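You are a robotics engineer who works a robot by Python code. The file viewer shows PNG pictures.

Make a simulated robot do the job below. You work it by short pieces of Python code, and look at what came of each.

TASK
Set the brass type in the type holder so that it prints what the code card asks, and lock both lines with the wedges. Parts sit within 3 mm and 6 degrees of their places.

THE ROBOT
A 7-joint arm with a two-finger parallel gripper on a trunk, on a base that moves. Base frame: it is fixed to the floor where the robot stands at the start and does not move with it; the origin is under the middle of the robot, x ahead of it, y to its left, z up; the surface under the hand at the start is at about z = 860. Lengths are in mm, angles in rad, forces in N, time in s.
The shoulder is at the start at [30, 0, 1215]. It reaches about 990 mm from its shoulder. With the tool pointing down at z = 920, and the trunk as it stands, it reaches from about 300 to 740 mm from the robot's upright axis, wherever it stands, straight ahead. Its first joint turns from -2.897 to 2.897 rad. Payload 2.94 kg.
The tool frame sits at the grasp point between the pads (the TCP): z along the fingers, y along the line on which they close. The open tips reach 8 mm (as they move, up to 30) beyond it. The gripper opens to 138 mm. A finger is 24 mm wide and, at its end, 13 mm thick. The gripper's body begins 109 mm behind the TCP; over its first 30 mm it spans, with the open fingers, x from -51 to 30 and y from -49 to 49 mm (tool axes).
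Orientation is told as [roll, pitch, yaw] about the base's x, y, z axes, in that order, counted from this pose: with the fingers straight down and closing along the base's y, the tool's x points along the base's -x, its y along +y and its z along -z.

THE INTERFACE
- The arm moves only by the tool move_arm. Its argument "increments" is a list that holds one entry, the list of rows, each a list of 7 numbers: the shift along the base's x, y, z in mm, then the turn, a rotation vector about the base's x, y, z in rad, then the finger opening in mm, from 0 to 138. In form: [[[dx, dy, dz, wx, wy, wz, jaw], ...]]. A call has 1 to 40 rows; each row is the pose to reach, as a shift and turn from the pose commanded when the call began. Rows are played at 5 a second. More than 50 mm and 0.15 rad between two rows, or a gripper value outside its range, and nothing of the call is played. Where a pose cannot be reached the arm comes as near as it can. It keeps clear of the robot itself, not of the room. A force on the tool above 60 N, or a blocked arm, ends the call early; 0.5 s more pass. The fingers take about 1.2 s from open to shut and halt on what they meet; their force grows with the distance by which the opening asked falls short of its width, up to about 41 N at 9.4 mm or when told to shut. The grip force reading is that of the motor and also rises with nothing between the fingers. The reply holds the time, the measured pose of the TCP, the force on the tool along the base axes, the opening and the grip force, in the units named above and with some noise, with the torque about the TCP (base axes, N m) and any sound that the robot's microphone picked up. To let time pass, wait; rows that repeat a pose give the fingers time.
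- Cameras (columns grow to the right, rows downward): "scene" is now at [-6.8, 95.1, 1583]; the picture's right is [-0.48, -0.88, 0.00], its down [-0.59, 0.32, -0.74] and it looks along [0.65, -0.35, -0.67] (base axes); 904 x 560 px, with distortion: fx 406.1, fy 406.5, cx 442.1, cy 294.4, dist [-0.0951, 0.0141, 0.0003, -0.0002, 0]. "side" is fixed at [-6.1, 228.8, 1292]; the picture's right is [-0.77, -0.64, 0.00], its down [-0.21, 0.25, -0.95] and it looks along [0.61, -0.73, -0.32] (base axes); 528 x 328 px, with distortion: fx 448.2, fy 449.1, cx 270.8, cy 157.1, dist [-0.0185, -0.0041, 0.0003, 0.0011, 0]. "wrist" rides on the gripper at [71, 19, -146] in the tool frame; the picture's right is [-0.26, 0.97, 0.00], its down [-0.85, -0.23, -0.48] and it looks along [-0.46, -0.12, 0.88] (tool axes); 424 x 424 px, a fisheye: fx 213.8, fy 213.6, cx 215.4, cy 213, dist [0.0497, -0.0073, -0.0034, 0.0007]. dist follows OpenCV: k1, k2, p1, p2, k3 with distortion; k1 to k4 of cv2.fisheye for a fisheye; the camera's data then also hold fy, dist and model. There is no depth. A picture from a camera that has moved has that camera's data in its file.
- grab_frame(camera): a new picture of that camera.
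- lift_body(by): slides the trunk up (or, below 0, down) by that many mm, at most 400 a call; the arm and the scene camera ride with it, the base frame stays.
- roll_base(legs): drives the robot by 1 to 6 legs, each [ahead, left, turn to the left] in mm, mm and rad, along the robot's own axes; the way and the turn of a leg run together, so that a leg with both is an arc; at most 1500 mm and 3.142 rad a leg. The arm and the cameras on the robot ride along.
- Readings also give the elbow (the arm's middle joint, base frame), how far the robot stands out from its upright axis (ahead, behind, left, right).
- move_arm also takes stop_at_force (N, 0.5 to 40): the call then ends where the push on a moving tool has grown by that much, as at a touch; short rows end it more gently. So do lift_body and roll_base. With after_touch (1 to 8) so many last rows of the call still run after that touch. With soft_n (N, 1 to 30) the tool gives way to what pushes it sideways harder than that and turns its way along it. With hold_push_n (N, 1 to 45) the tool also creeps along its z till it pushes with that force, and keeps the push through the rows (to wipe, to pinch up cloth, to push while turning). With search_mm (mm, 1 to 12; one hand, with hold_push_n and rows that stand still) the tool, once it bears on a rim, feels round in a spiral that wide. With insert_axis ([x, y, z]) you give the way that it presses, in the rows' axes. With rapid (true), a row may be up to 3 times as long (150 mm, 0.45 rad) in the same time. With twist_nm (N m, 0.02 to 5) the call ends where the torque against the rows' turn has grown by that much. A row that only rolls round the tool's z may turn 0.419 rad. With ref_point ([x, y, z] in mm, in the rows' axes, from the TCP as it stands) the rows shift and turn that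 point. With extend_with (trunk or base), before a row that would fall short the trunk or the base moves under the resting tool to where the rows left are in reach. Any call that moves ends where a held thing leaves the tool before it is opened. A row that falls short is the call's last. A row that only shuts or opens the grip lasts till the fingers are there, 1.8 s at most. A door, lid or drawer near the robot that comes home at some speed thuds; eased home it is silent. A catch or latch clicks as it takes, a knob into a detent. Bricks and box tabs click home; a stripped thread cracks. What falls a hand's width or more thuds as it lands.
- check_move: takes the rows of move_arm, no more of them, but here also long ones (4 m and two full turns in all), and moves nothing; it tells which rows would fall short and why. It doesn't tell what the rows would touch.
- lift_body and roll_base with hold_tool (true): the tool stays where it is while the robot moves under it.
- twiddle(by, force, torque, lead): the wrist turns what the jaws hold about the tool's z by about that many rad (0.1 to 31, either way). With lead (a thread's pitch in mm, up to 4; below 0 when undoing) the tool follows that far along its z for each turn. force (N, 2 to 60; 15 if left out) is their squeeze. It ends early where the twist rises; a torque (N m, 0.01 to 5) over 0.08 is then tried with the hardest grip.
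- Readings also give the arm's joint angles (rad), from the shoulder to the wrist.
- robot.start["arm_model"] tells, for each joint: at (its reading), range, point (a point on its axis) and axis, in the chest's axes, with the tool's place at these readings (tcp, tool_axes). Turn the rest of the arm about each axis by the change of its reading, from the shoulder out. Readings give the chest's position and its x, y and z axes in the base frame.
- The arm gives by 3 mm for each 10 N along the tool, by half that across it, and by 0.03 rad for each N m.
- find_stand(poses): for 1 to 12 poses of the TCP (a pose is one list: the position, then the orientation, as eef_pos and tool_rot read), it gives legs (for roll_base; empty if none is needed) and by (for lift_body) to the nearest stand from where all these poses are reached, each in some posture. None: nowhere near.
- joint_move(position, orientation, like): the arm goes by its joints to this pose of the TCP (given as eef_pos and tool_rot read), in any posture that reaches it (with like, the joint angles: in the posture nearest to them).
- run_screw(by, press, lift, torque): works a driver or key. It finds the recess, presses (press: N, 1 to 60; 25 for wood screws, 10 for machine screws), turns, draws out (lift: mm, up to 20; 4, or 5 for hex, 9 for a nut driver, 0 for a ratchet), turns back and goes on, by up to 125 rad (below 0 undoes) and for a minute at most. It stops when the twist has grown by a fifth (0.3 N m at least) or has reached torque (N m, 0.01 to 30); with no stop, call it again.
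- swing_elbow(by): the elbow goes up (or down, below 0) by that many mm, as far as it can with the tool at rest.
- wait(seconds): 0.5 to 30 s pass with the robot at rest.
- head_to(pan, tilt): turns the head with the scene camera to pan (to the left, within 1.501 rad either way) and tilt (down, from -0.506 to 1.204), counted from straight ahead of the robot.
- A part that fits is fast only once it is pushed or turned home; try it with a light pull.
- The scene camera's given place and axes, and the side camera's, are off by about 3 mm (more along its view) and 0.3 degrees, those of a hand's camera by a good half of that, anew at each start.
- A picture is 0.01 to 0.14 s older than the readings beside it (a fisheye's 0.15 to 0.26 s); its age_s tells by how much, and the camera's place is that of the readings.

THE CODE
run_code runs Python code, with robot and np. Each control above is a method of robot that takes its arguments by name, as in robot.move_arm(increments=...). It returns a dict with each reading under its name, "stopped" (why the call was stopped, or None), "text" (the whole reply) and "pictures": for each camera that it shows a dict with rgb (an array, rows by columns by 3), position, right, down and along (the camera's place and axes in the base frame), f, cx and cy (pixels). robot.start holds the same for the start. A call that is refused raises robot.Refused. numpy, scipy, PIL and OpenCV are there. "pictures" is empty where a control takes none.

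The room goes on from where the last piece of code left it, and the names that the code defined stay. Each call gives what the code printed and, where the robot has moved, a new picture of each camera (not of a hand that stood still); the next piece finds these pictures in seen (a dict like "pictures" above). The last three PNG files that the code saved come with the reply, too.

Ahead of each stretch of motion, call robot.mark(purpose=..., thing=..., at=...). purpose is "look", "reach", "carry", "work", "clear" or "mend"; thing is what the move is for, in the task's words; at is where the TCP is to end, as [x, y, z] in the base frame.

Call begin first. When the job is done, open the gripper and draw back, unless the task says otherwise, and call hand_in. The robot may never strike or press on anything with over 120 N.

Request:
begin()

```text
The code runs in /workdir/runs/start0.
t: 0.0
eef_pos: [411.9, -134.0, 1132.0]
tool_rot: [-0.003, 0.0, -0.002]
contact_force: [-0.4, 0.4, 0.2]
wrist_torque: [-0.04, 0.03, 0.01]
width: 138.0
grip_force: 0.1
joint angles: [0.023, 0.169, -0.347, 1.983, 0.066, 1.0, -0.401]
elbow: [122.4, -16.0, 1565.3]
trunk travel left (down, up): [-435.0, 18.0]
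robot x, y, heading: [-0.7, 0.4, -0.007]
stands out: [462.0, 283.0, 283.0, 283.0]
chest position: [-0.7, -0.4, 1215.7]
chest axes: [[1.0, 0.0, 0.0], [0.0, 1.0, 0.0], [0.0, 0.0, 1.0]]
head pan, tilt: [-0.499, 0.737]
at 0 s; pictures: scene, wrist, side
```

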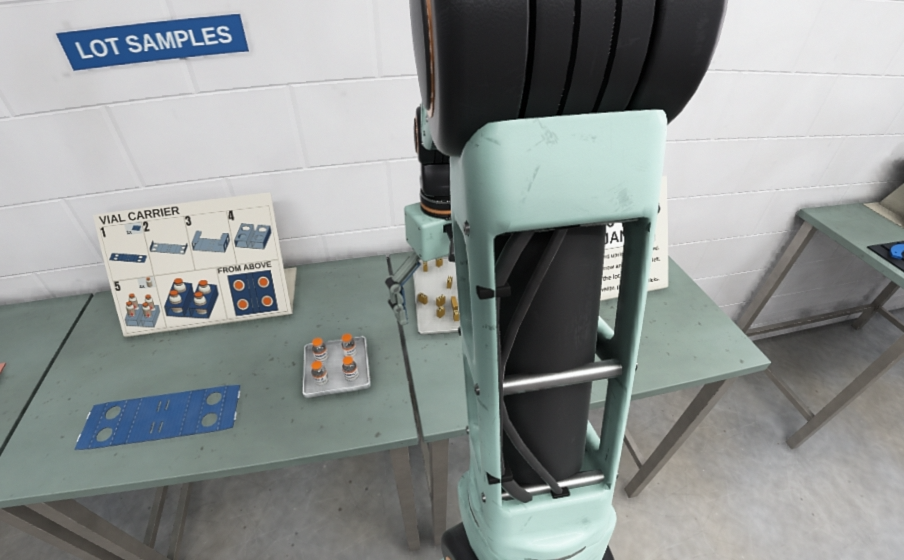

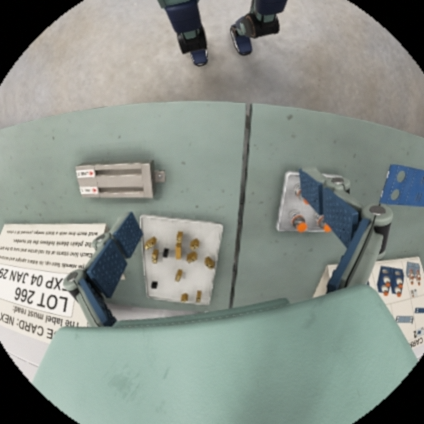

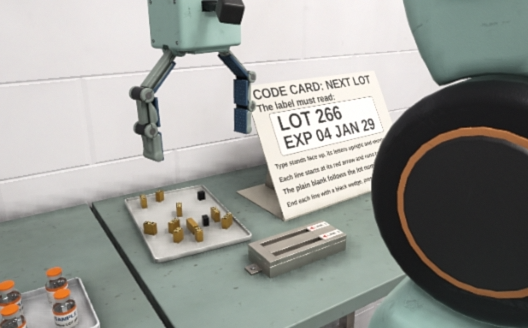

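```python
from PIL import Image
import cv2
print(robot.start.keys())
P=robot.start['pictures']
for k,v in P.items():
    print(k,{a:(b if a!='rgb' else b.shape) for a,b in v.items()})
print(robot.start['arm_model'])
def up(img,box,s,name):
    im=Image.fromarray(img).crop(box)
    im=im.resize((im.width*s,im.height*s),Image.LANCZOS); im.save(name)
up(P['side']['rgb'],(230,60,400,230),6,'a.png')
up(P['side']['rgb'],(110,170,370,290),6,'b.png')
up(P['wrist']['rgb'],(0,140,240,350),5,'c.png')
```

```text
dict_keys(['stopped', 'text', 't', 'eef_pos', 'tool_rot', 'contact_force', 'wrist_torque', 'width', 'grip_force', 'joint angles', 'elbow', 'trunk travel left (down, up)', 'robot x, y, heading', 'stands out', 'chest position', 'chest axes', 'head pan, tilt', 'pictures', 'arm_model'])
scene {'position': array([  -6.8,   95.1, 1583. ]), 'right': array([-0.4788, -0.8779,  0.    ]), 'down': array([-0.5902,  0.3218, -0.7404]), 'along': array([ 0.65  , -0.3545, -0.6722]), 'f': 406.1, 'cx': 442.1, 'cy': 294.4, 'fy': 406.5, 'dist': array([-0.0951,  0.0141,  0.0003, -0.0002,  0.    ]), 'model': 'radial', 'age_s': 0.02, 'rgb': (560, 904, 3)}
wrist {'position': array([ 341. , -114.8, 1278.7]), 'right': array([ 2.605e-01,  9.654e-01, -9.000e-04]), 'down': array([ 0.8492, -0.2287,  0.4761]), 'along': array([ 0.4595, -0.1248, -0.8794]), 'f': 213.8, 'cx': 215.4, 'cy': 213.0, 'fy': 213.6, 'dist': array([ 0.0497, -0.0073, -0.0034,  0.0007]), 'model': 'fisheye', 'age_s': 0.184, 'rgb': (424, 424, 3)}
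side {'position': array([  -6.1,  228.8, 1292. ]), 'right': array([-0.767 , -0.6417,  0.    ]), 'down': array([-0.2076,  0.2481, -0.9462]), 'along': array([ 0.6072, -0.7257, -0.3235]), 'f': 448.2, 'cx': 270.8, 'cy': 157.1, 'fy': 449.1, 'dist': array([-0.0185, -0.0041,  0.0003,  0.0011,  0.    ]), 'model': 'radial', 'age_s': 0.035, 'rgb': (328, 528, 3)}
{'at': [0.02269, 0.16895, -0.3468, 1.98269, 0.06685, 0.9999, -0.4009], 'range': [[-2.86234, 2.86234], [-1.46608, 2.05949], [-2.56563, 2.56563], [0.03491, 2.56563], [-2.86234, 2.86234], [-2.00713, 2.00713], [-3.00197, 3.00197]], 'point': [[30.0, 0.0, -140.0], [30.0, 0.0, 0.0], [48.2, -0.4, 106.5], [122.0, -13.7, 349.5], [226.6, -55.6, 317.7], [411.0, -134.0, 189.3], [411.1, -134.1, 119.3]], 'axis': [[0.0, 0.0, -1.0], [0.0228, 0.9997, 0.0], [0.1682, -0.0038, 0.9858], [0.3563, 0.9326, -0.0572], [0.7749, -0.3291, -0.5397], [0.3904, 0.9206, -0.0009], [0.0004, -0.0011, -1.0]], 'slides': [False, False, False, False, False, False, False], 'tcp': [411.1, -134.3, -82.7], 'tool_axes': [[-1.0, 0.0001, -0.0004], [0.0001, 1.0, -0.0011], [0.0004, -0.0011, -1.0]]}
at 0 s; pictures: a.png, b.png, c.png
```

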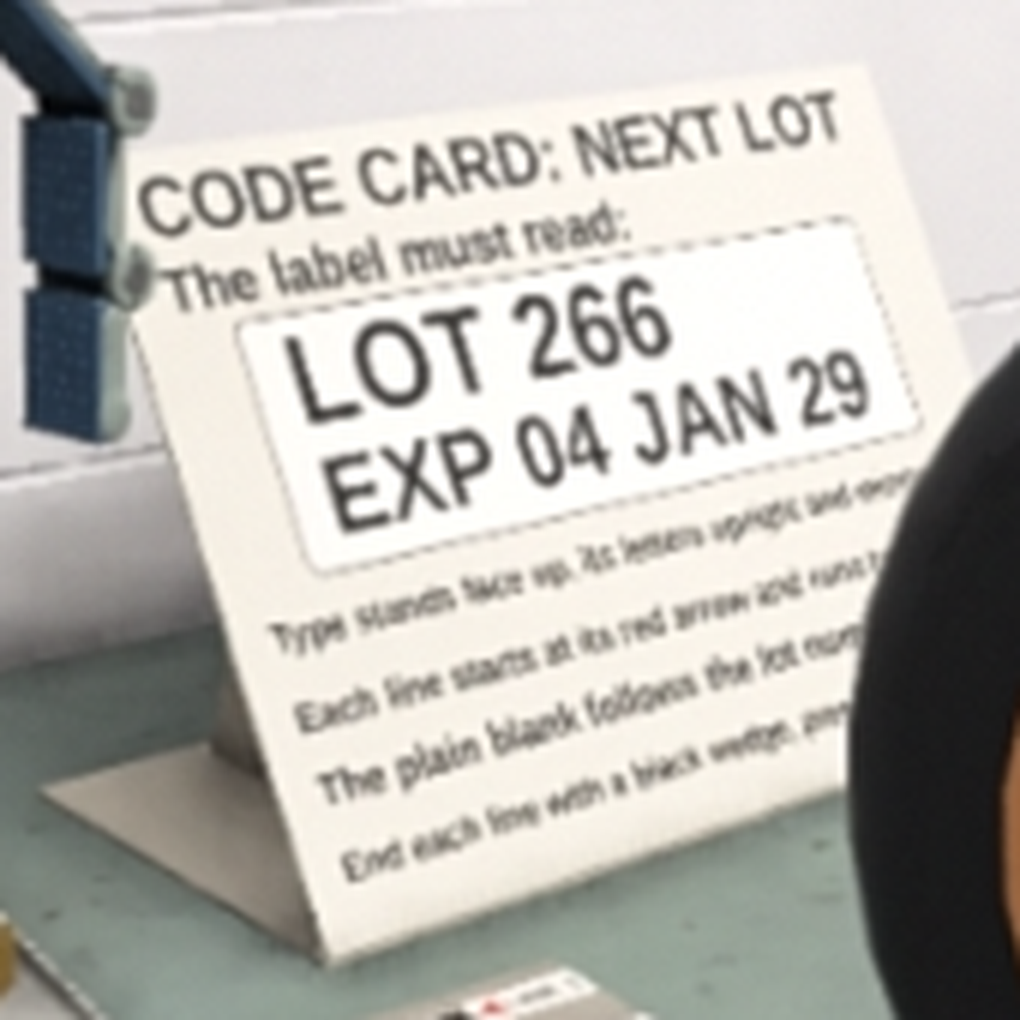

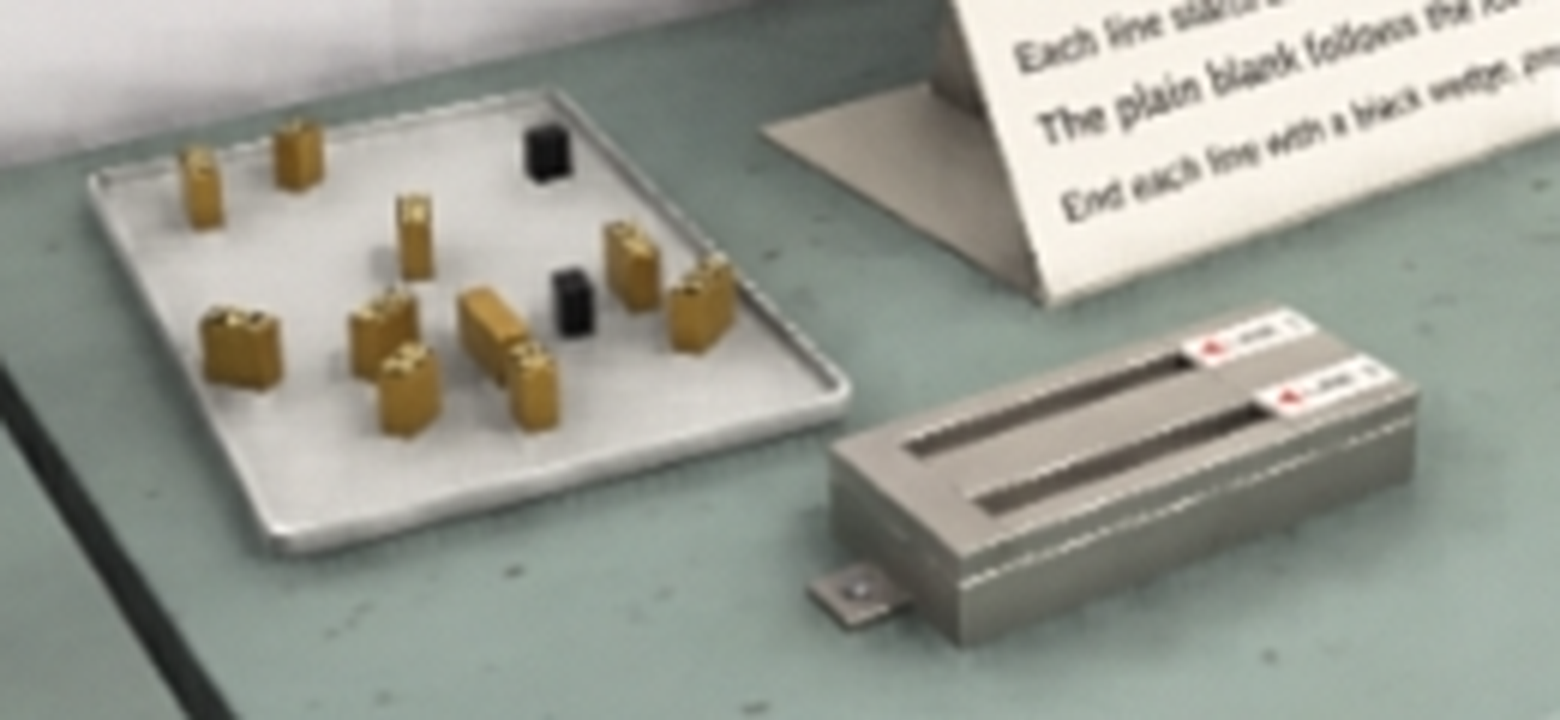

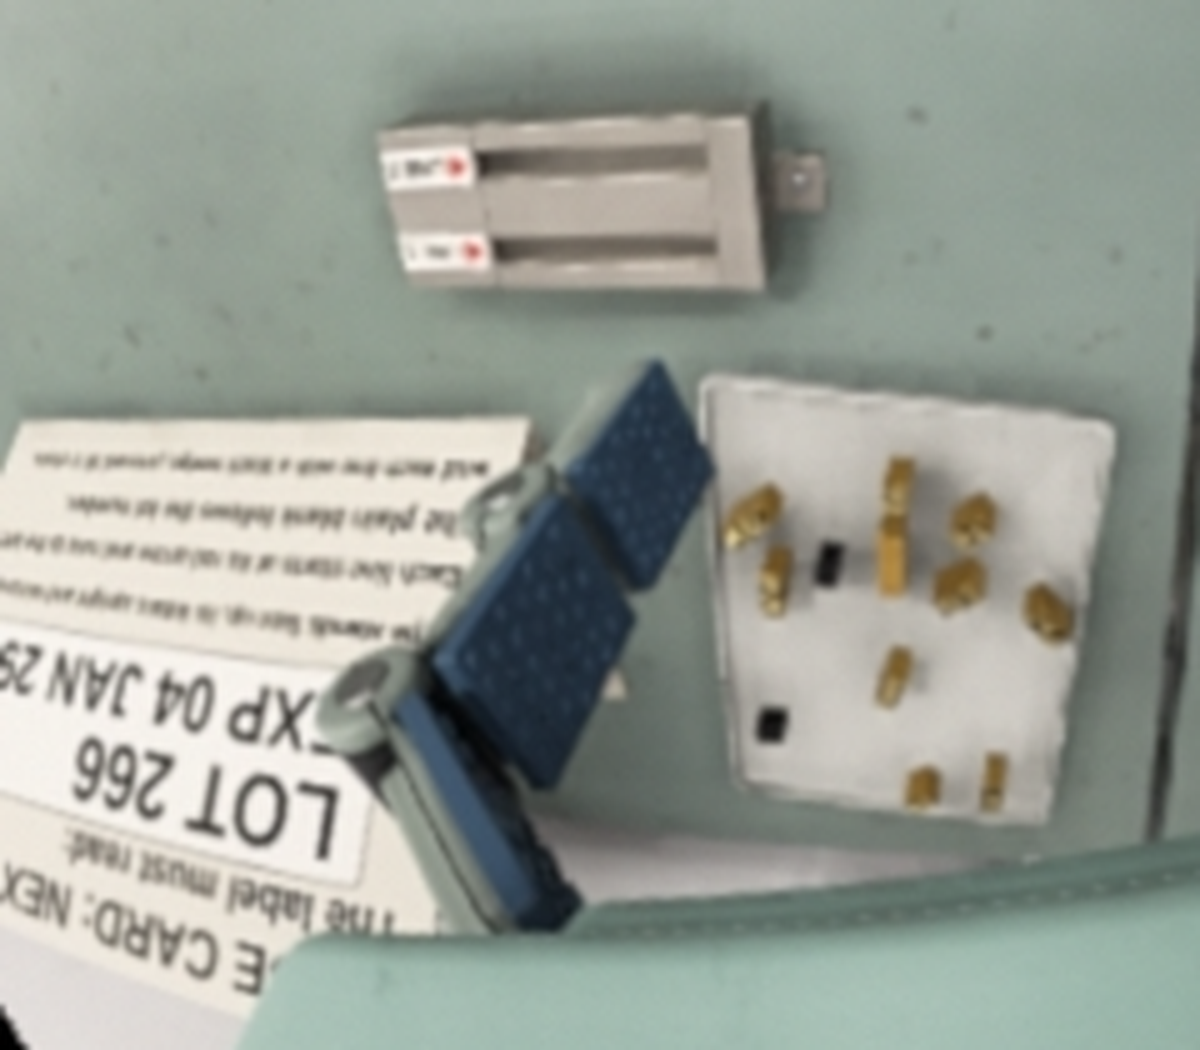

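```python
from scipy.spatial.transform import Rotation as Rot
def proj(cam,X):
    X=np.asarray(X,float); d=X-cam['position']
    x=d@cam['right']; y=d@cam['down']; z=d@cam['along']
    k=cam['dist']
    if cam['model']=='fisheye':
        r=np.hypot(x,y); th=np.arctan2(r,z)
        td=th*(1+k[0]*th**2+k[1]*th**4+k[2]*th**6+k[3]*th**8)
        s=td/np.maximum(r,1e-9); u=x*s; v=y*s
    else:
        a=x/z;b=y/z;r2=a*a+b*b; g=1+k[0]*r2+k[1]*r2**2+k[4]*r2**3
        u=a*g+2*k[2]*a*b+k[3]*(r2+2*a*a); v=b*g+k[2]*(r2+2*b*b)+2*k[3]*a*b
    return np.stack([cam['f']*u+cam['cx'],cam['fy']*v+cam['cy']],-1)
def ray(cam,uv):
    K=np.array([[cam['f'],0,cam['cx']],[0,cam['fy'],cam['cy']],[0,0,1]])
    uv=np.asarray(uv,float)
    if cam['model']=='fisheye':
        u=(uv[0]-cam['cx'])/cam['f']; v=(uv[1]-cam['cy'])/cam['fy']; td=np.hypot(u,v); th=td;k=cam['dist']
        for i in range(30): th=td/(1+k[0]*th**2+k[1]*th**4+k[2]*th**6+k[3]*th**8)
        s=np.sin(th)/max(td,1e-9); c=np.array([u*s,v*s,np.cos(th)])
    else:
        p=cv2.undistortPoints(uv.reshape(1,1,2),K,np.array(cam['dist']))[0,0]; c=np.array([p[0],p[1],1]); c/=np.linalg.norm(c)
    return c[0]*cam['right']+c[1]*cam['down']+c[2]*cam['along']
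def onz(cam,uv,z):
    d=ray(cam,uv); return cam['position']+d*(z-cam['position'][2])/d[2]
def tri(obs):
    A=np.zeros((3,3));b=np.zeros(3)
    for cam,uv in obs:
        d=ray(cam,uv); M=np.eye(3)-np.outer(d,d); A+=M;b+=M@cam['position']
    X=np.linalg.solve(A,b)
    return X,[np.round(proj(c,X)-np.array(uv),1) for c,uv in obs]
def plane_view(cam,o,ex,ey,w,h,s,img=None):
    # o: top-left; ex: right; ey: down; s px/mm
    U,V=np.meshgrid((np.arange(int(w*s))+.5)/s,(np.arange(int(h*s))+.5)/s)
    X=np.array(o,float)+U[...,None]*np.array(ex,float)+V[...,None]*np.array(ey,float)
    uv=proj(cam,X).astype(np.float32)
    return cv2.remap(cam['rgb'] if img is None else img,uv[...,0],uv[...,1],cv2.INTER_CUBIC)
def top(cam,x0,x1,y0,y1,z,s,grid=10,name=None):
    im=plane_view(cam,(x1,y1,z),(0,-1,0),(-1,0,0),y1-y0,x1-x0,s)
    im=np.ascontiguousarray(np.clip(im,0,255).astype(np.uint8))
    if grid:
        for x in range(int(np.ceil(x0/grid))*grid,int(x1)+1,grid):
            v=int((x1-x)*s); cv2.line(im,(0,v),(12,v),(255,0,0),1); cv2.putText(im,str(x),(14,v+4),0,0.4,(255,0,0),1)
            for y in range(int(np.ceil(y0/grid))*grid,int(y1)+1,grid):
                cv2.circle(im,(int((y1-y)*s),v),1,(255,0,0),-1)
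        for y in range(int(np.ceil(y0/grid))*grid,int(y1)+1,grid):
            u=int((y1-y)*s); cv2.line(im,(u,0),(u,12),(255,0,0),1); cv2.putText(im,str(y),(u-15,24),0,0.4,(255,0,0),1)
    if name: Image.fromarray(im).save(name)
    return im
def grab(c,n=1):
    ims=[]
    for i in range(n):
        r=robot.grab_frame(camera=c); cam=r['pictures'][c]; ims.append(cam['rgb'].astype(np.float32))
    cam=dict(cam); cam['rgbf']=np.mean(ims,0); cam['rgb']=np.clip(cam['rgbf']+.5,0,255).astype(np.uint8); cam['all']=ims
    return cam
W0=grab('wrist',6); S0=grab('side',6); C0=grab('scene',2)
print([np.abs(a-W0['rgbf']).mean() for a in W0['all']])
# holder corners: side (px in b.png /6 + offset), wrist (c.png/5)
sb=lambda u,v:(110+u/6-.5,170+v/6-.5)
wc=lambda u,v:(u/5-.5,140+v/5-.5)
for n,s_,w_ in [('nearleft',(961,556),(750,117)),('farleft',(829,443),(764,288)),('nearright',(1420,388),(379,132)),('screw',(858,590),(800,180)),('wedgefar',(548,132),(771,728)),('wedgenear',(572,274),(826,572)),('tray nl',(280,535),(1112,425)),('tray nr',(848,392),(703,378)),('tray fr',(555,90),(740,785))]:
    print(n,tri([(S0,sb(*s_)),(W0,wc(*w_))]))
top(W0,360,720,-440,-80,880,3,20,'a.png')
up(S0['rgb'],(260,130,400,225),10,'b.png')
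Image.fromarray(W0['rgb']).crop((0,215,125,335)).rotate(180).resize((1250,1200),Image.LANCZOS).save('c.png')
```

```text
[np.float32(3.216118), np.float32(5.79906), np.float32(16.495924), np.float32(5.4724116), np.float32(2.4823074), np.float32(0.65861946)]
nearleft (array([ 406.66769462, -262.40866133,  890.39444229]), [array([ 0.3, -0.1]), array([0.3, 0.1])])
farleft (array([ 475.18388413, -283.64061156,  890.92802117]), [array([ 0.4, -0.1]), array([0.4, 0.2])])
nearright (array([ 358.14782412, -423.67856404,  891.98762454]), [array([ 0.4, -0.3]), array([0.4, 0.1])])
screw (array([ 442.84674338, -260.81304635,  865.51706265]), [array([ 0.7, -0.1]), array([0.6, 0.3])])
wedgefar (array([ 720.21167927, -391.92698631,  886.73844728]), [array([0.5, 0.1]), array([0.3, 0.3])])
wedgenear (array([ 623.07375739, -316.27602526,  886.57220889]), [array([0.6, 0.1]), array([0.4, 0.3])])
tray nl (array([ 586.24586718, -166.2788702 ,  870.85484851]), [array([-0.,  0.]), array([0., 0.])])
tray nr (array([ 515.87420502, -337.27933626,  871.14539701]), [array([ 0.7, -0.1]), array([0.6, 0.3])])
tray fr (array([ 779.38391458, -446.518184  ,  871.11945339]), [array([0.2, 0.1]), array([0.1, 0.2])])
at 0 s; pictures: a.png, b.png, c.png
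```

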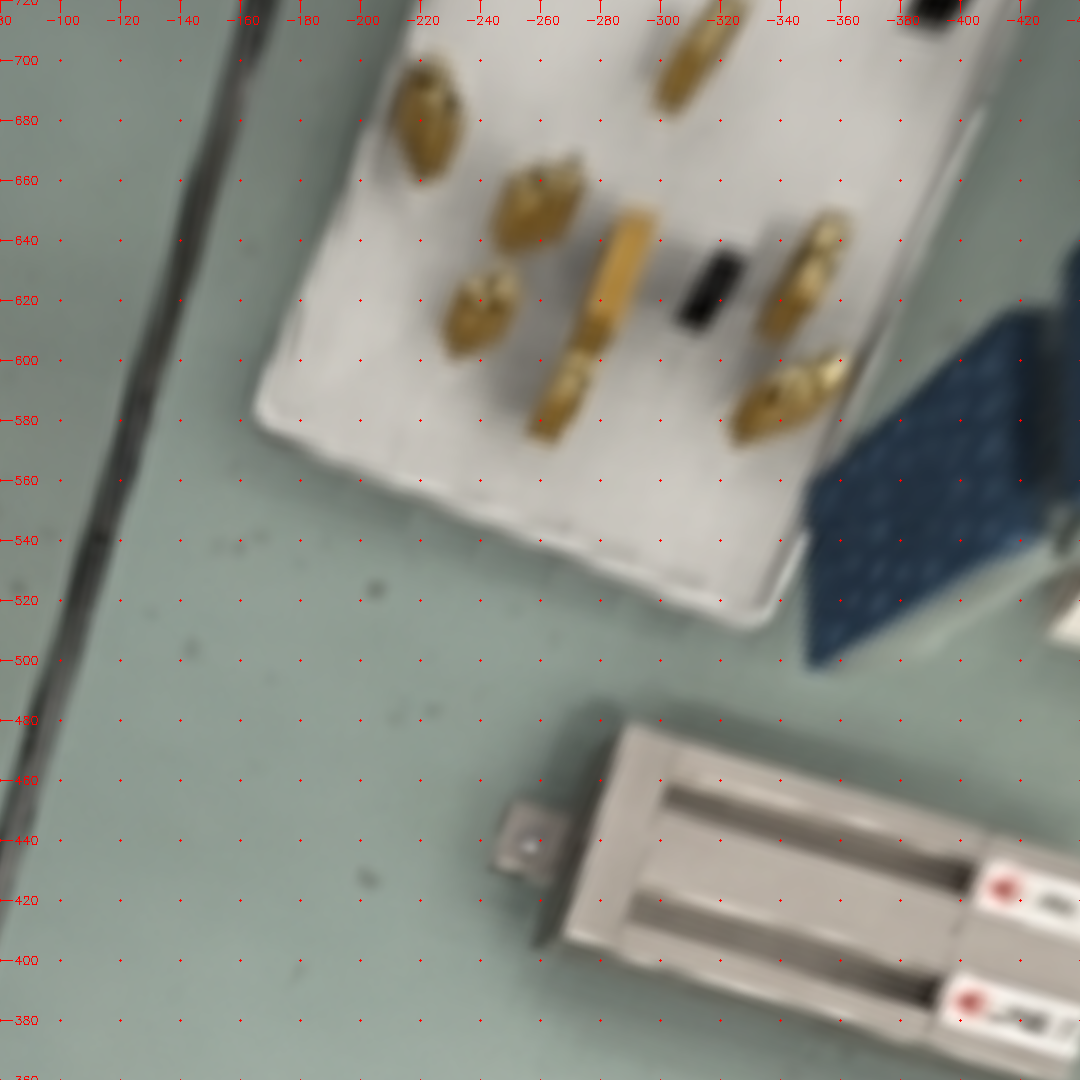

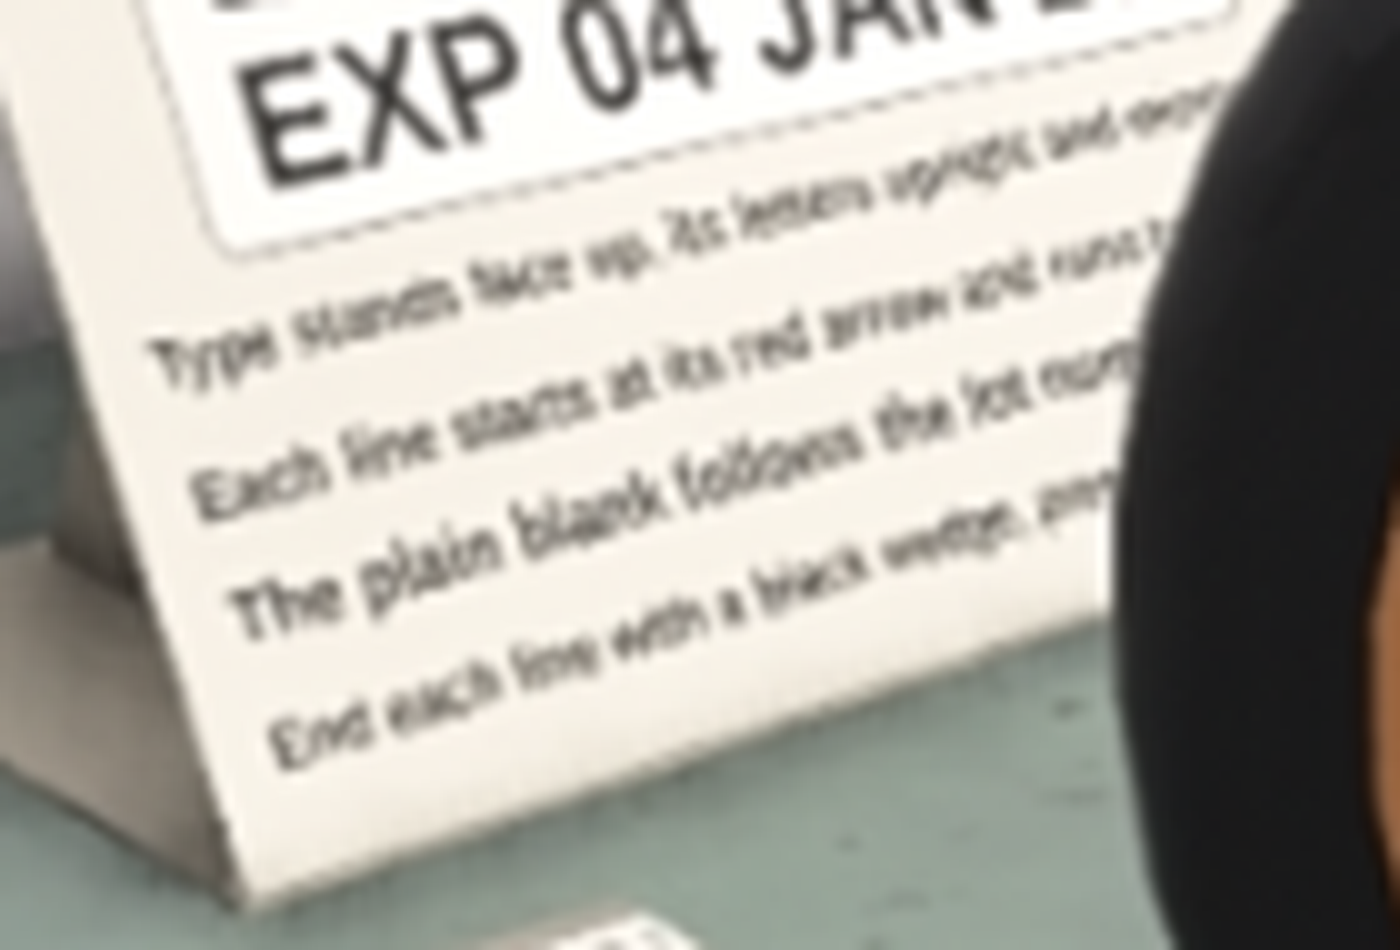

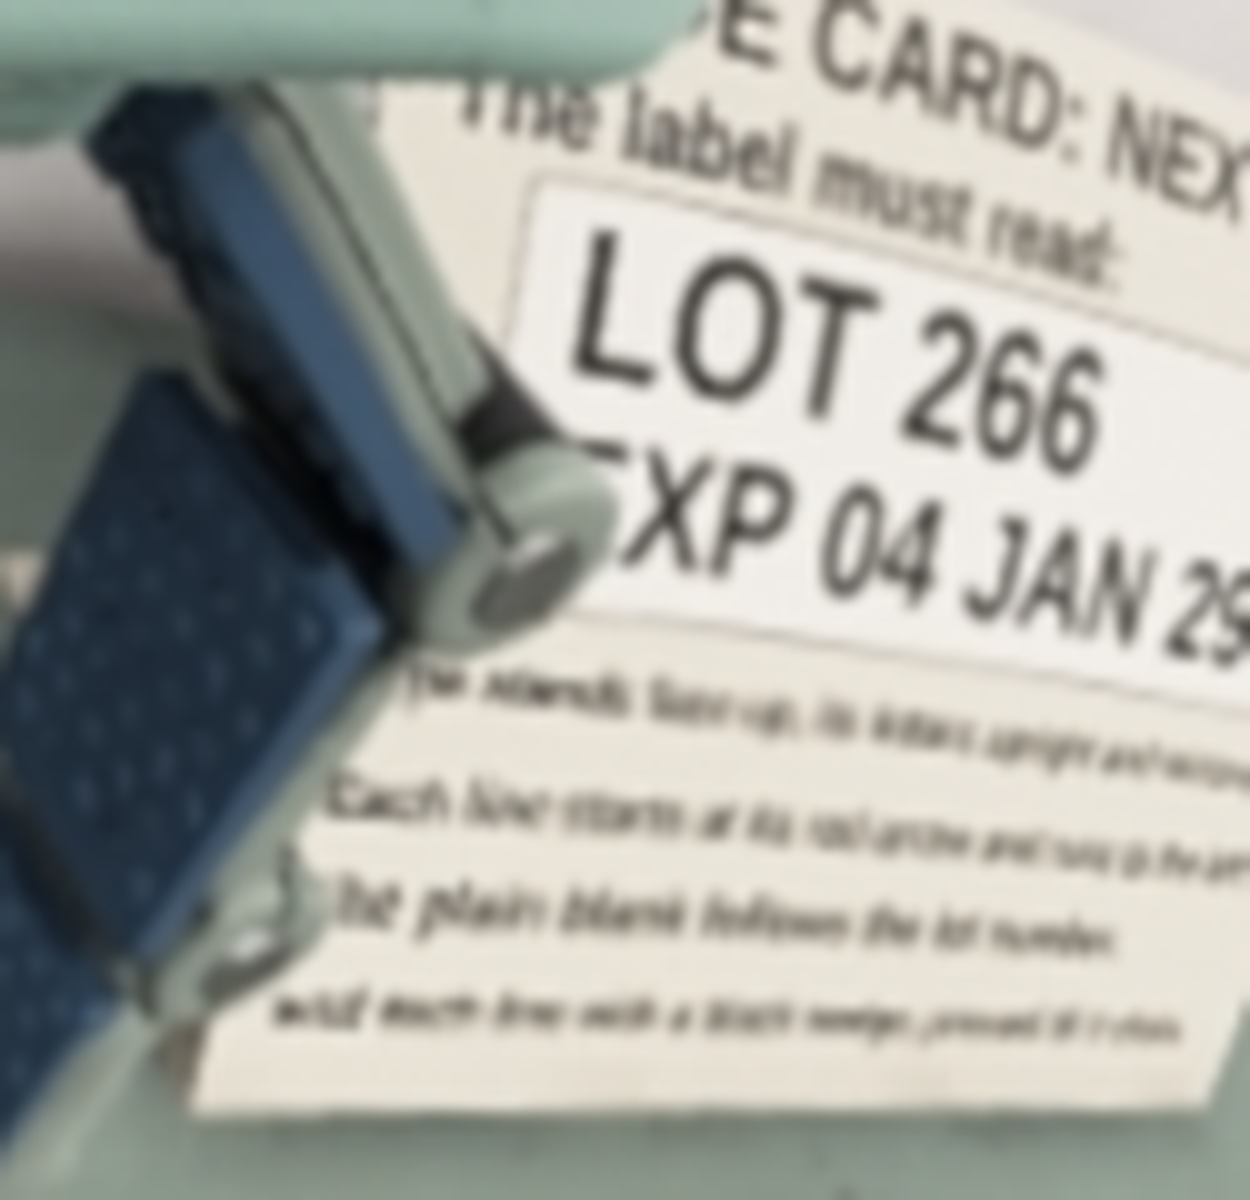

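```python
for uv in [(0,503),(416,438),(428,436),(466,428),(592,401),(770,363),(388,256),(668,255)]:
    print(uv,onz(C0,uv,860).round())
for uv in [(0,127),(100,106),(160,102),(245,102),(330,113),(420,135)]:
    print('w',uv,onz(W0,uv,860).round())
print('leg foot',onz(C0,(632,495),0).round())
pcs={'A':((200,155),(992,800)),'B':((298,130),(922,797)),'C':((414,205),(890,692)),'D':((240,320),(1050,622)),'E':((385,305),(958,597)),'F':((410,355),(972,530)),'G':((530,355),(897,497)),'blank':((493,312),(892,565)),'H':((632,240),(772,592)),'I':((702,275),(750,525)),'w1':((572,274),(826,572)),'w2':((548,132),(771,728))}
for n,(s_,w_) in pcs.items():
    X,e=tri([(S0,sb(*s_)),(W0,wc(*w_))]); print(n,X.round(),e)
up(C0['rgb'],(300,380,700,560),4,'a.png')
up(W0['rgb'],(100,0,340,130),6,'b.png')
up(S0['rgb'],(120,180,260,270),10,'c.png')
print(robot.find_stand(poses=[[815,-280,890,0,0,0],[800,-320,890,0,0,0],[720,-392,890,0,0,0],[390,-390,900,0,0,-1.86],[450,-300,900,0,0,-1.86],[410,-290,900,0,0,-1.86],[815,-280,960,0,0,0]]))
```

```text
(0, 503) [581. 703. 860.]
(416, 438) [356. -46. 860.]
(428, 436) [349. -68. 860.]
(466, 428) [ 328. -141.  860.]
(592, 401) [ 252. -403.  860.]
(770, 363) [ 109. -852.  860.]
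(388, 256) [ 918. -226.  860.]
(668, 255) [ 518. -982.  860.]
w (0, 127) [ 166. -651.  860.]
w (100, 106) [ 264. -334.  860.]
w (160, 102) [ 303. -213.  860.]
w (245, 102) [347. -60. 860.]
w (330, 113) [398. 108. 860.]
w (420, 135) [477. 386. 860.]
leg foot [ 160. -833.    0.]
A [ 802. -291.  888.] [array([-0.1,  0.1]), array([-0.1,  0.1])]
B [ 792. -329.  888.] [array([0.3, 0.2]), array([0.2, 0.3])]
C [ 706. -315.  888.] [array([0.3, 0.1]), array([0.2, 0.2])]
D [ 677. -220.  889.] [array([0.2, 0.1]), array([0.2, 0.2])]
E [ 652. -259.  888.] [array([0.2, 0.1]), array([0.2, 0.2])]
F [ 613. -238.  891.] [array([0.4, 0.1]), array([0.3, 0.2])]
G [ 589. -267.  888.] [array([0.3, 0.1]), array([0.3, 0.2])]
blank [ 629. -285.  882.] [array([0.2, 0.1]), array([0.2, 0.2])]
H [ 629. -349.  885.] [array([0.3, 0. ]), array([0.3, 0.2])]
I [ 586. -340.  889.] [array([0.2, 0. ]), array([0.2, 0.1])]
w1 [ 623. -316.  887.] [array([0.6, 0.1]), array([0.4, 0.3])]
w2 [ 720. -392.  887.] [array([0.5, 0.1]), array([0.3, 0.3])]
{'stopped': None, 'text': 'legs: [[300.0, -450.0, 0.0]]\nby: -300.0', 'legs': [[300.0, -450.0, 0.0]], 'by': -300.0, 'pictures': {}}
at 0 s; pictures: scene, wrist, side, a.png, b.png, c.png
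```

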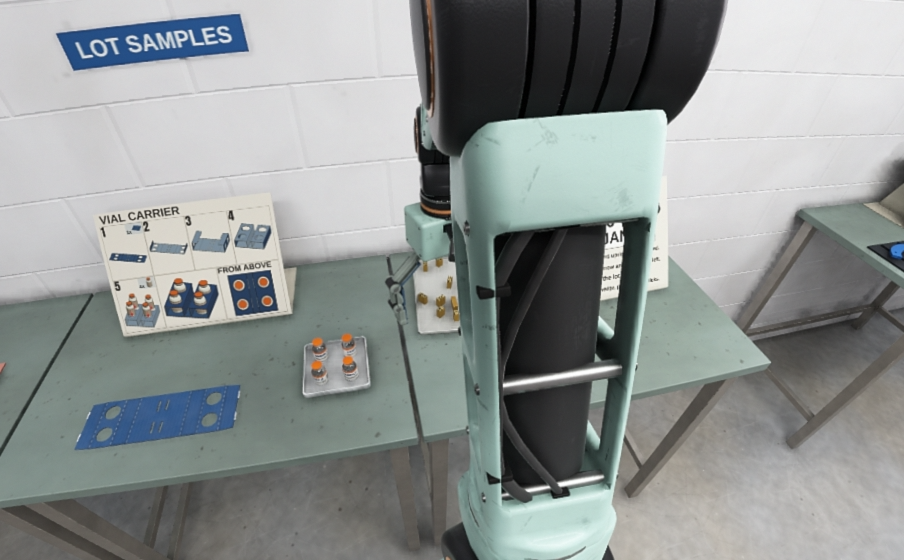

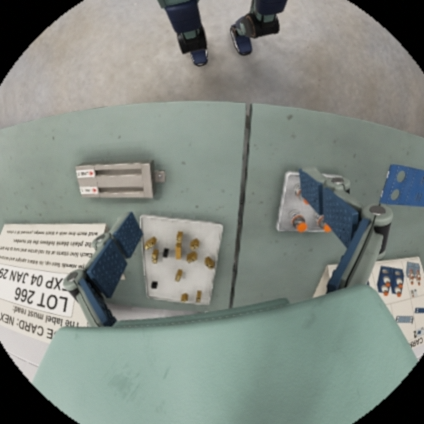

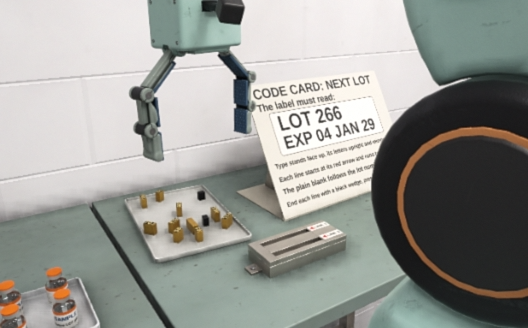

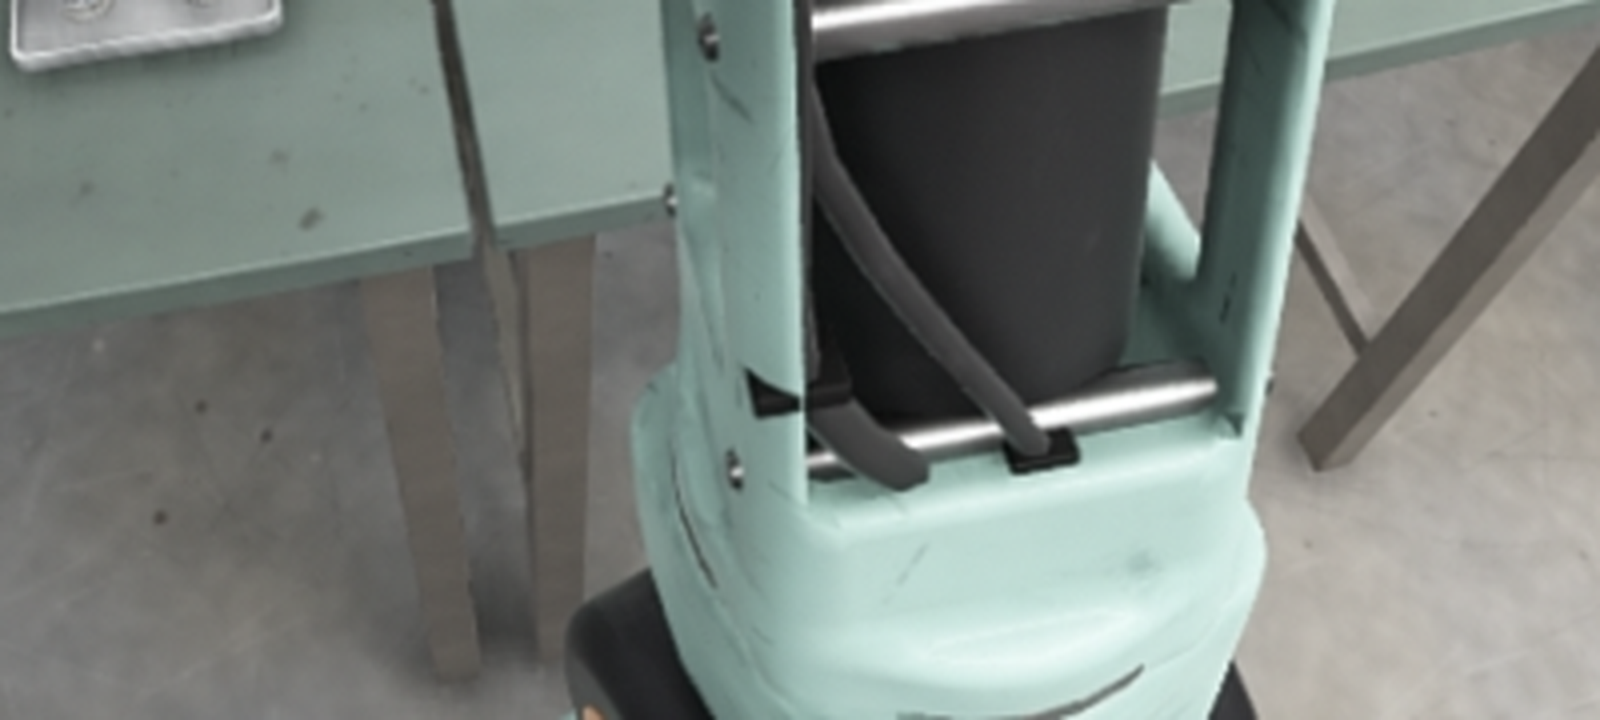

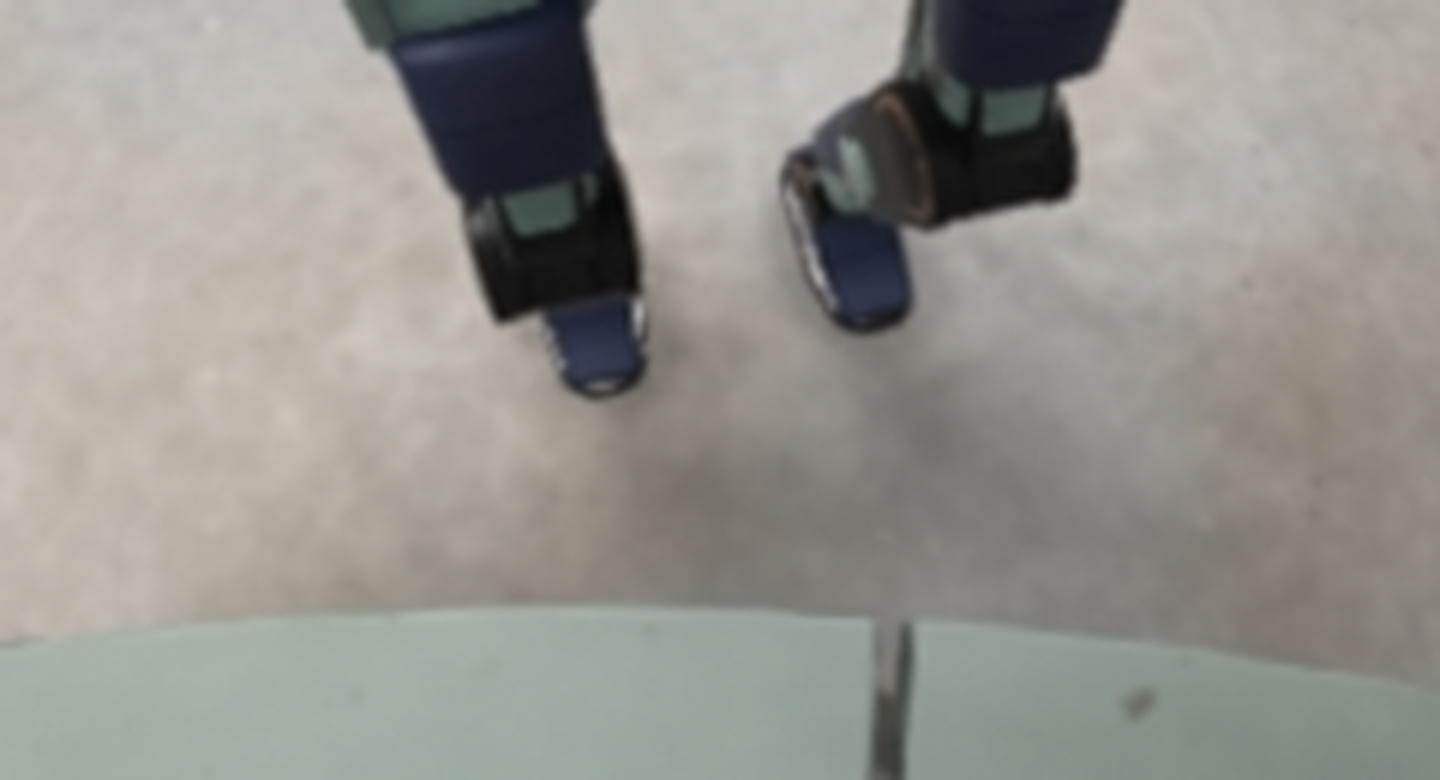

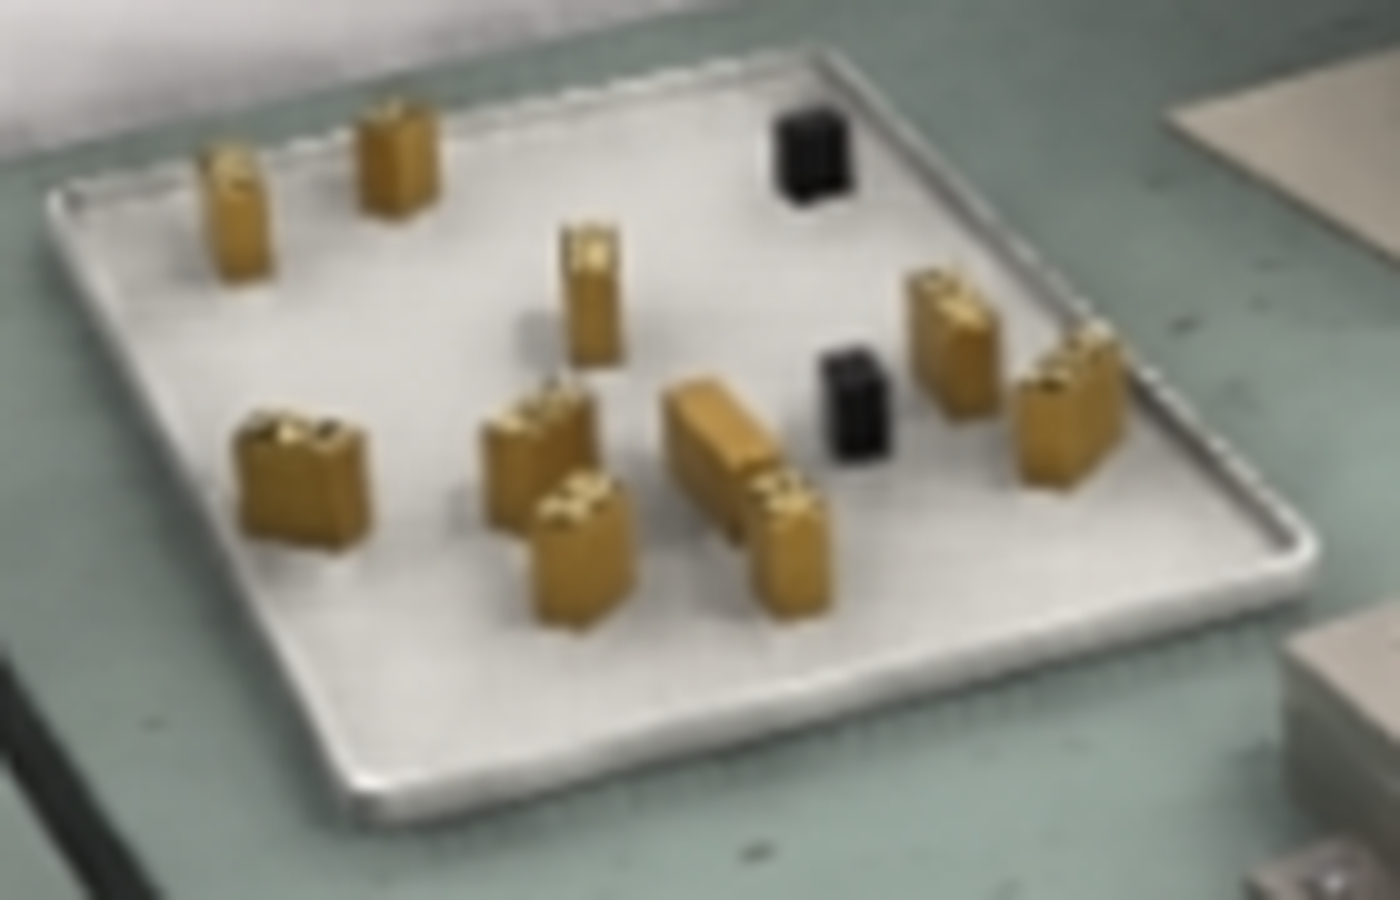

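```python
robot.mark(purpose="reach",thing="brass type in the tray",at=[424,-258,1132])
r=robot.roll_base(legs=[[12,-124,0]])
print(r['text'])
for i in range(3):
    g=robot.grab_frame(camera='wrist'); print(g['text'][:200],g['pictures']['wrist']['position'],g['pictures']['wrist']['along'])
```

```text
t: 1.9
eef_pos: [423.0, -257.4, 1132.2]
tool_rot: [-0.003, 0.0, -0.002]
contact_force: [0.3, 0.2, 0.4]
wrist_torque: [0.0, -0.01, -0.02]
width: 138.0
grip_force: 0.0
joint angles: [0.023, 0.169, -0.347, 1.983, 0.066, 1.0, -0.401]
elbow: [133.4, -139.2, 1564.4]
trunk travel left (down, up): [-435.0, 18.0]
robot x, y, heading: [11.5, -124.9, 0.008]
stands out: [462.0, 283.0, 283.0, 283.0]
chest position: [11.8, -124.1, 1215.1]
chest axes: [[1.0, 0.0, 0.0], [0.0, 1.0, -0.0003], [0.0, 0.0003, 1.0]]
head pan, tilt: [-0.499, 0.737]
taken [ 352.6 -238.7 1277.3] [ 0.4588 -0.1252 -0.8797]
taken [ 352.6 -238.7 1277.3] [ 0.4588 -0.1252 -0.8797]
taken [ 352.6 -238.7 1277.3] [ 0.4588 -0.1252 -0.8797]
at 2 s; pictures: scene, wrist, side
```

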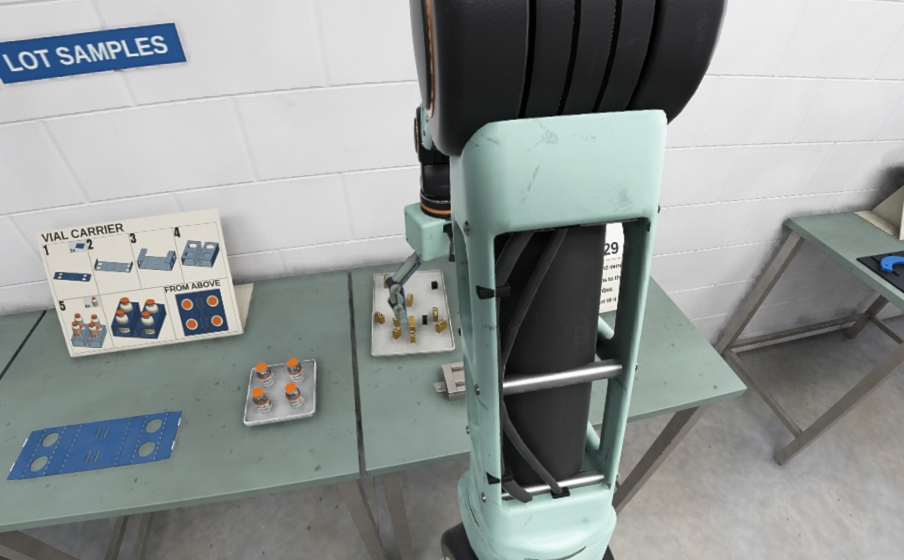

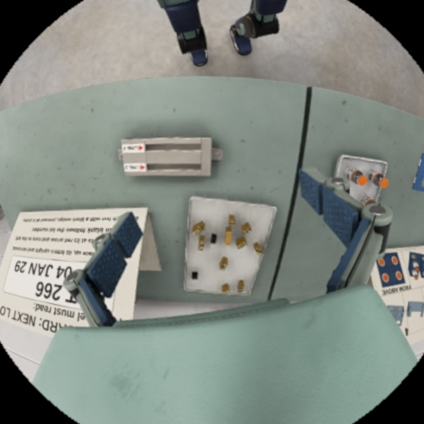

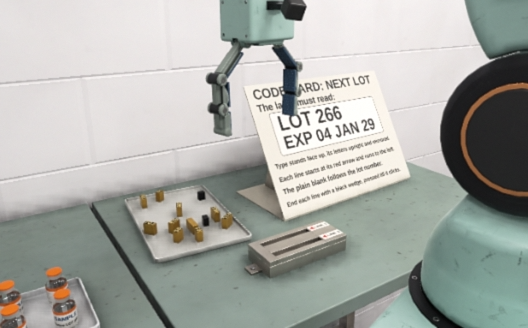

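```python
W1=grab('wrist',6); S1=grab('side',6)
up(S1['rgb'],(260,130,420,225),9,'c.png')
R0=np.diag([-1.,1,-1])
def E(rpy): return Rot.from_euler('xyz',rpy)
class St: pass
st=St(); st.p=np.array([423.0,-258.0,1132.2]); st.R=E([-0.002,0,-0.001]); st.jaw=138.; st.log=[]
def rows_for(wps,v=42,w=0.13,blend=True,minrows=2):
    # wps: list of (pos, Rot, jaw); a flowing path through them, corners rounded
    pts=[(st.p,st.R,st.jaw)]+[(np.array(p,float),R,float(j)) for p,R,j in wps]
    L=[max(np.linalg.norm(b[0]-a[0])/v,(b[1]*a[1].inv()).magnitude()/w,1e-3) for a,b in zip(pts,pts[1:])]
    S=np.r_[0,np.cumsum(L)]; T=S[-1]
    def at(s):
        s=min(max(s,0),T); i=min(np.searchsorted(S,s,'right')-1,len(L)-1); f=(s-S[i])/L[i]; a,b=pts[i],pts[i+1]
        return a[0]+f*(b[0]-a[0]),Rot.from_rotvec(f*(b[1]*a[1].inv()).as_rotvec())*a[1],a[2]+f*(b[2]-a[2])
    n=max(int(np.ceil(T+1.6)),minrows)
    sp=np.ones(n)
    if n>=4: sp[[0,-1]]=0.4; sp[[1,-2]]=0.8
    ss=np.cumsum(sp)/sp.sum()*T
    out=[]
    for s in ss:
        p,R,j=at(s)
        if blend:
            h=min(0.6,s,T-s); p=np.mean([at(s+d)[0] for d in np.linspace(-h,h,7)],0)
        out.append((p,R,j))
    return out
def rel(poses): return [[*(p-st.p).tolist(),*(R*st.R.inv()).as_rotvec().tolist(),float(j)] for p,R,j in poses]
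def show(r):
    print('t',r['t'],'pos',r['eef_pos'],'rot',r['tool_rot'],'F',r['contact_force'],'T',r['wrist_torque'],'w',r['width'],'g',r['grip_force'],'stopped',r['stopped'])
    skip=('t:','eef_pos','tool_rot','contact_force','wrist_torque','width','grip_force','elbow','trunk travel','robot x','stands out','chest','head pan')
    for l in r['text'].split('\n'):
        if not l.startswith(skip): print('   ',l)
def play(poses,**kw):
    r=robot.move_arm(increments=[rel(poses)],**kw)
    st.r=r; show(r)
    if r['stopped'] or 'hold_push_n' in kw or 'soft_n' in kw:
        st.p=np.array(r['eef_pos'],float); st.R=poses[-1][1] if 'soft_n' not in kw else E(r['tool_rot'])
    else:
        st.p=np.array(poses[-1][0],float); st.R=poses[-1][1]
        print('    err',(np.array(r['eef_pos'])-st.p).round(1),(E(r['tool_rot'])*st.R.inv()).as_rotvec().round(3))
    st.jaw=poses[-1][2]; st.log.append((st.p.copy(),st.R,r['eef_pos'],r['tool_rot']))
    return r
def go(wps,v=42,w=0.13,blend=True,hold=0,**kw):
    ps=rows_for(wps,v,w,blend); return play(ps+[ps[-1]]*hold,**kw)
def chk(wps):
    print(robot.check_move(increments=[rel(rows_for(wps))])['text'])
wp=[([590,-282,990],E([0,-0.27,0]),138),([698,-292,920],E([0,-0.42,0]),138)]
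chk(wp)
robot.mark(purpose="look",thing="letters on the brass type",at=[698,-292,920])
r=go(wp)
W2=grab('wrist',8)
print(W2['position'])
top(W2,560,740,-380,-200,888,7,20,'a.png');
up(W2['rgb'],(60,0,360,300),5,'b.png')
```

```text
every row is in reach
t 4.3 pos [698.0, -293.3, 920.7] rot [0.002, -0.414, 0.001] F [0.2, -0.4, -0.4] T [0.0, -0.01, -0.01] w 138.0 g 0.0 stopped None
    joint angles: [0.264, 0.932, -0.054, 1.464, 0.443, 0.38, -0.672]
    joints allow a turn about the tool's z of: [4.189, -3.491]
    err [ 0.  -1.3  0.7] [0.002 0.006 0.002]
[ 574.6 -273.7 1026.1]
at 4 s; pictures: scene, wrist, side, c.png, a.png, b.png
```

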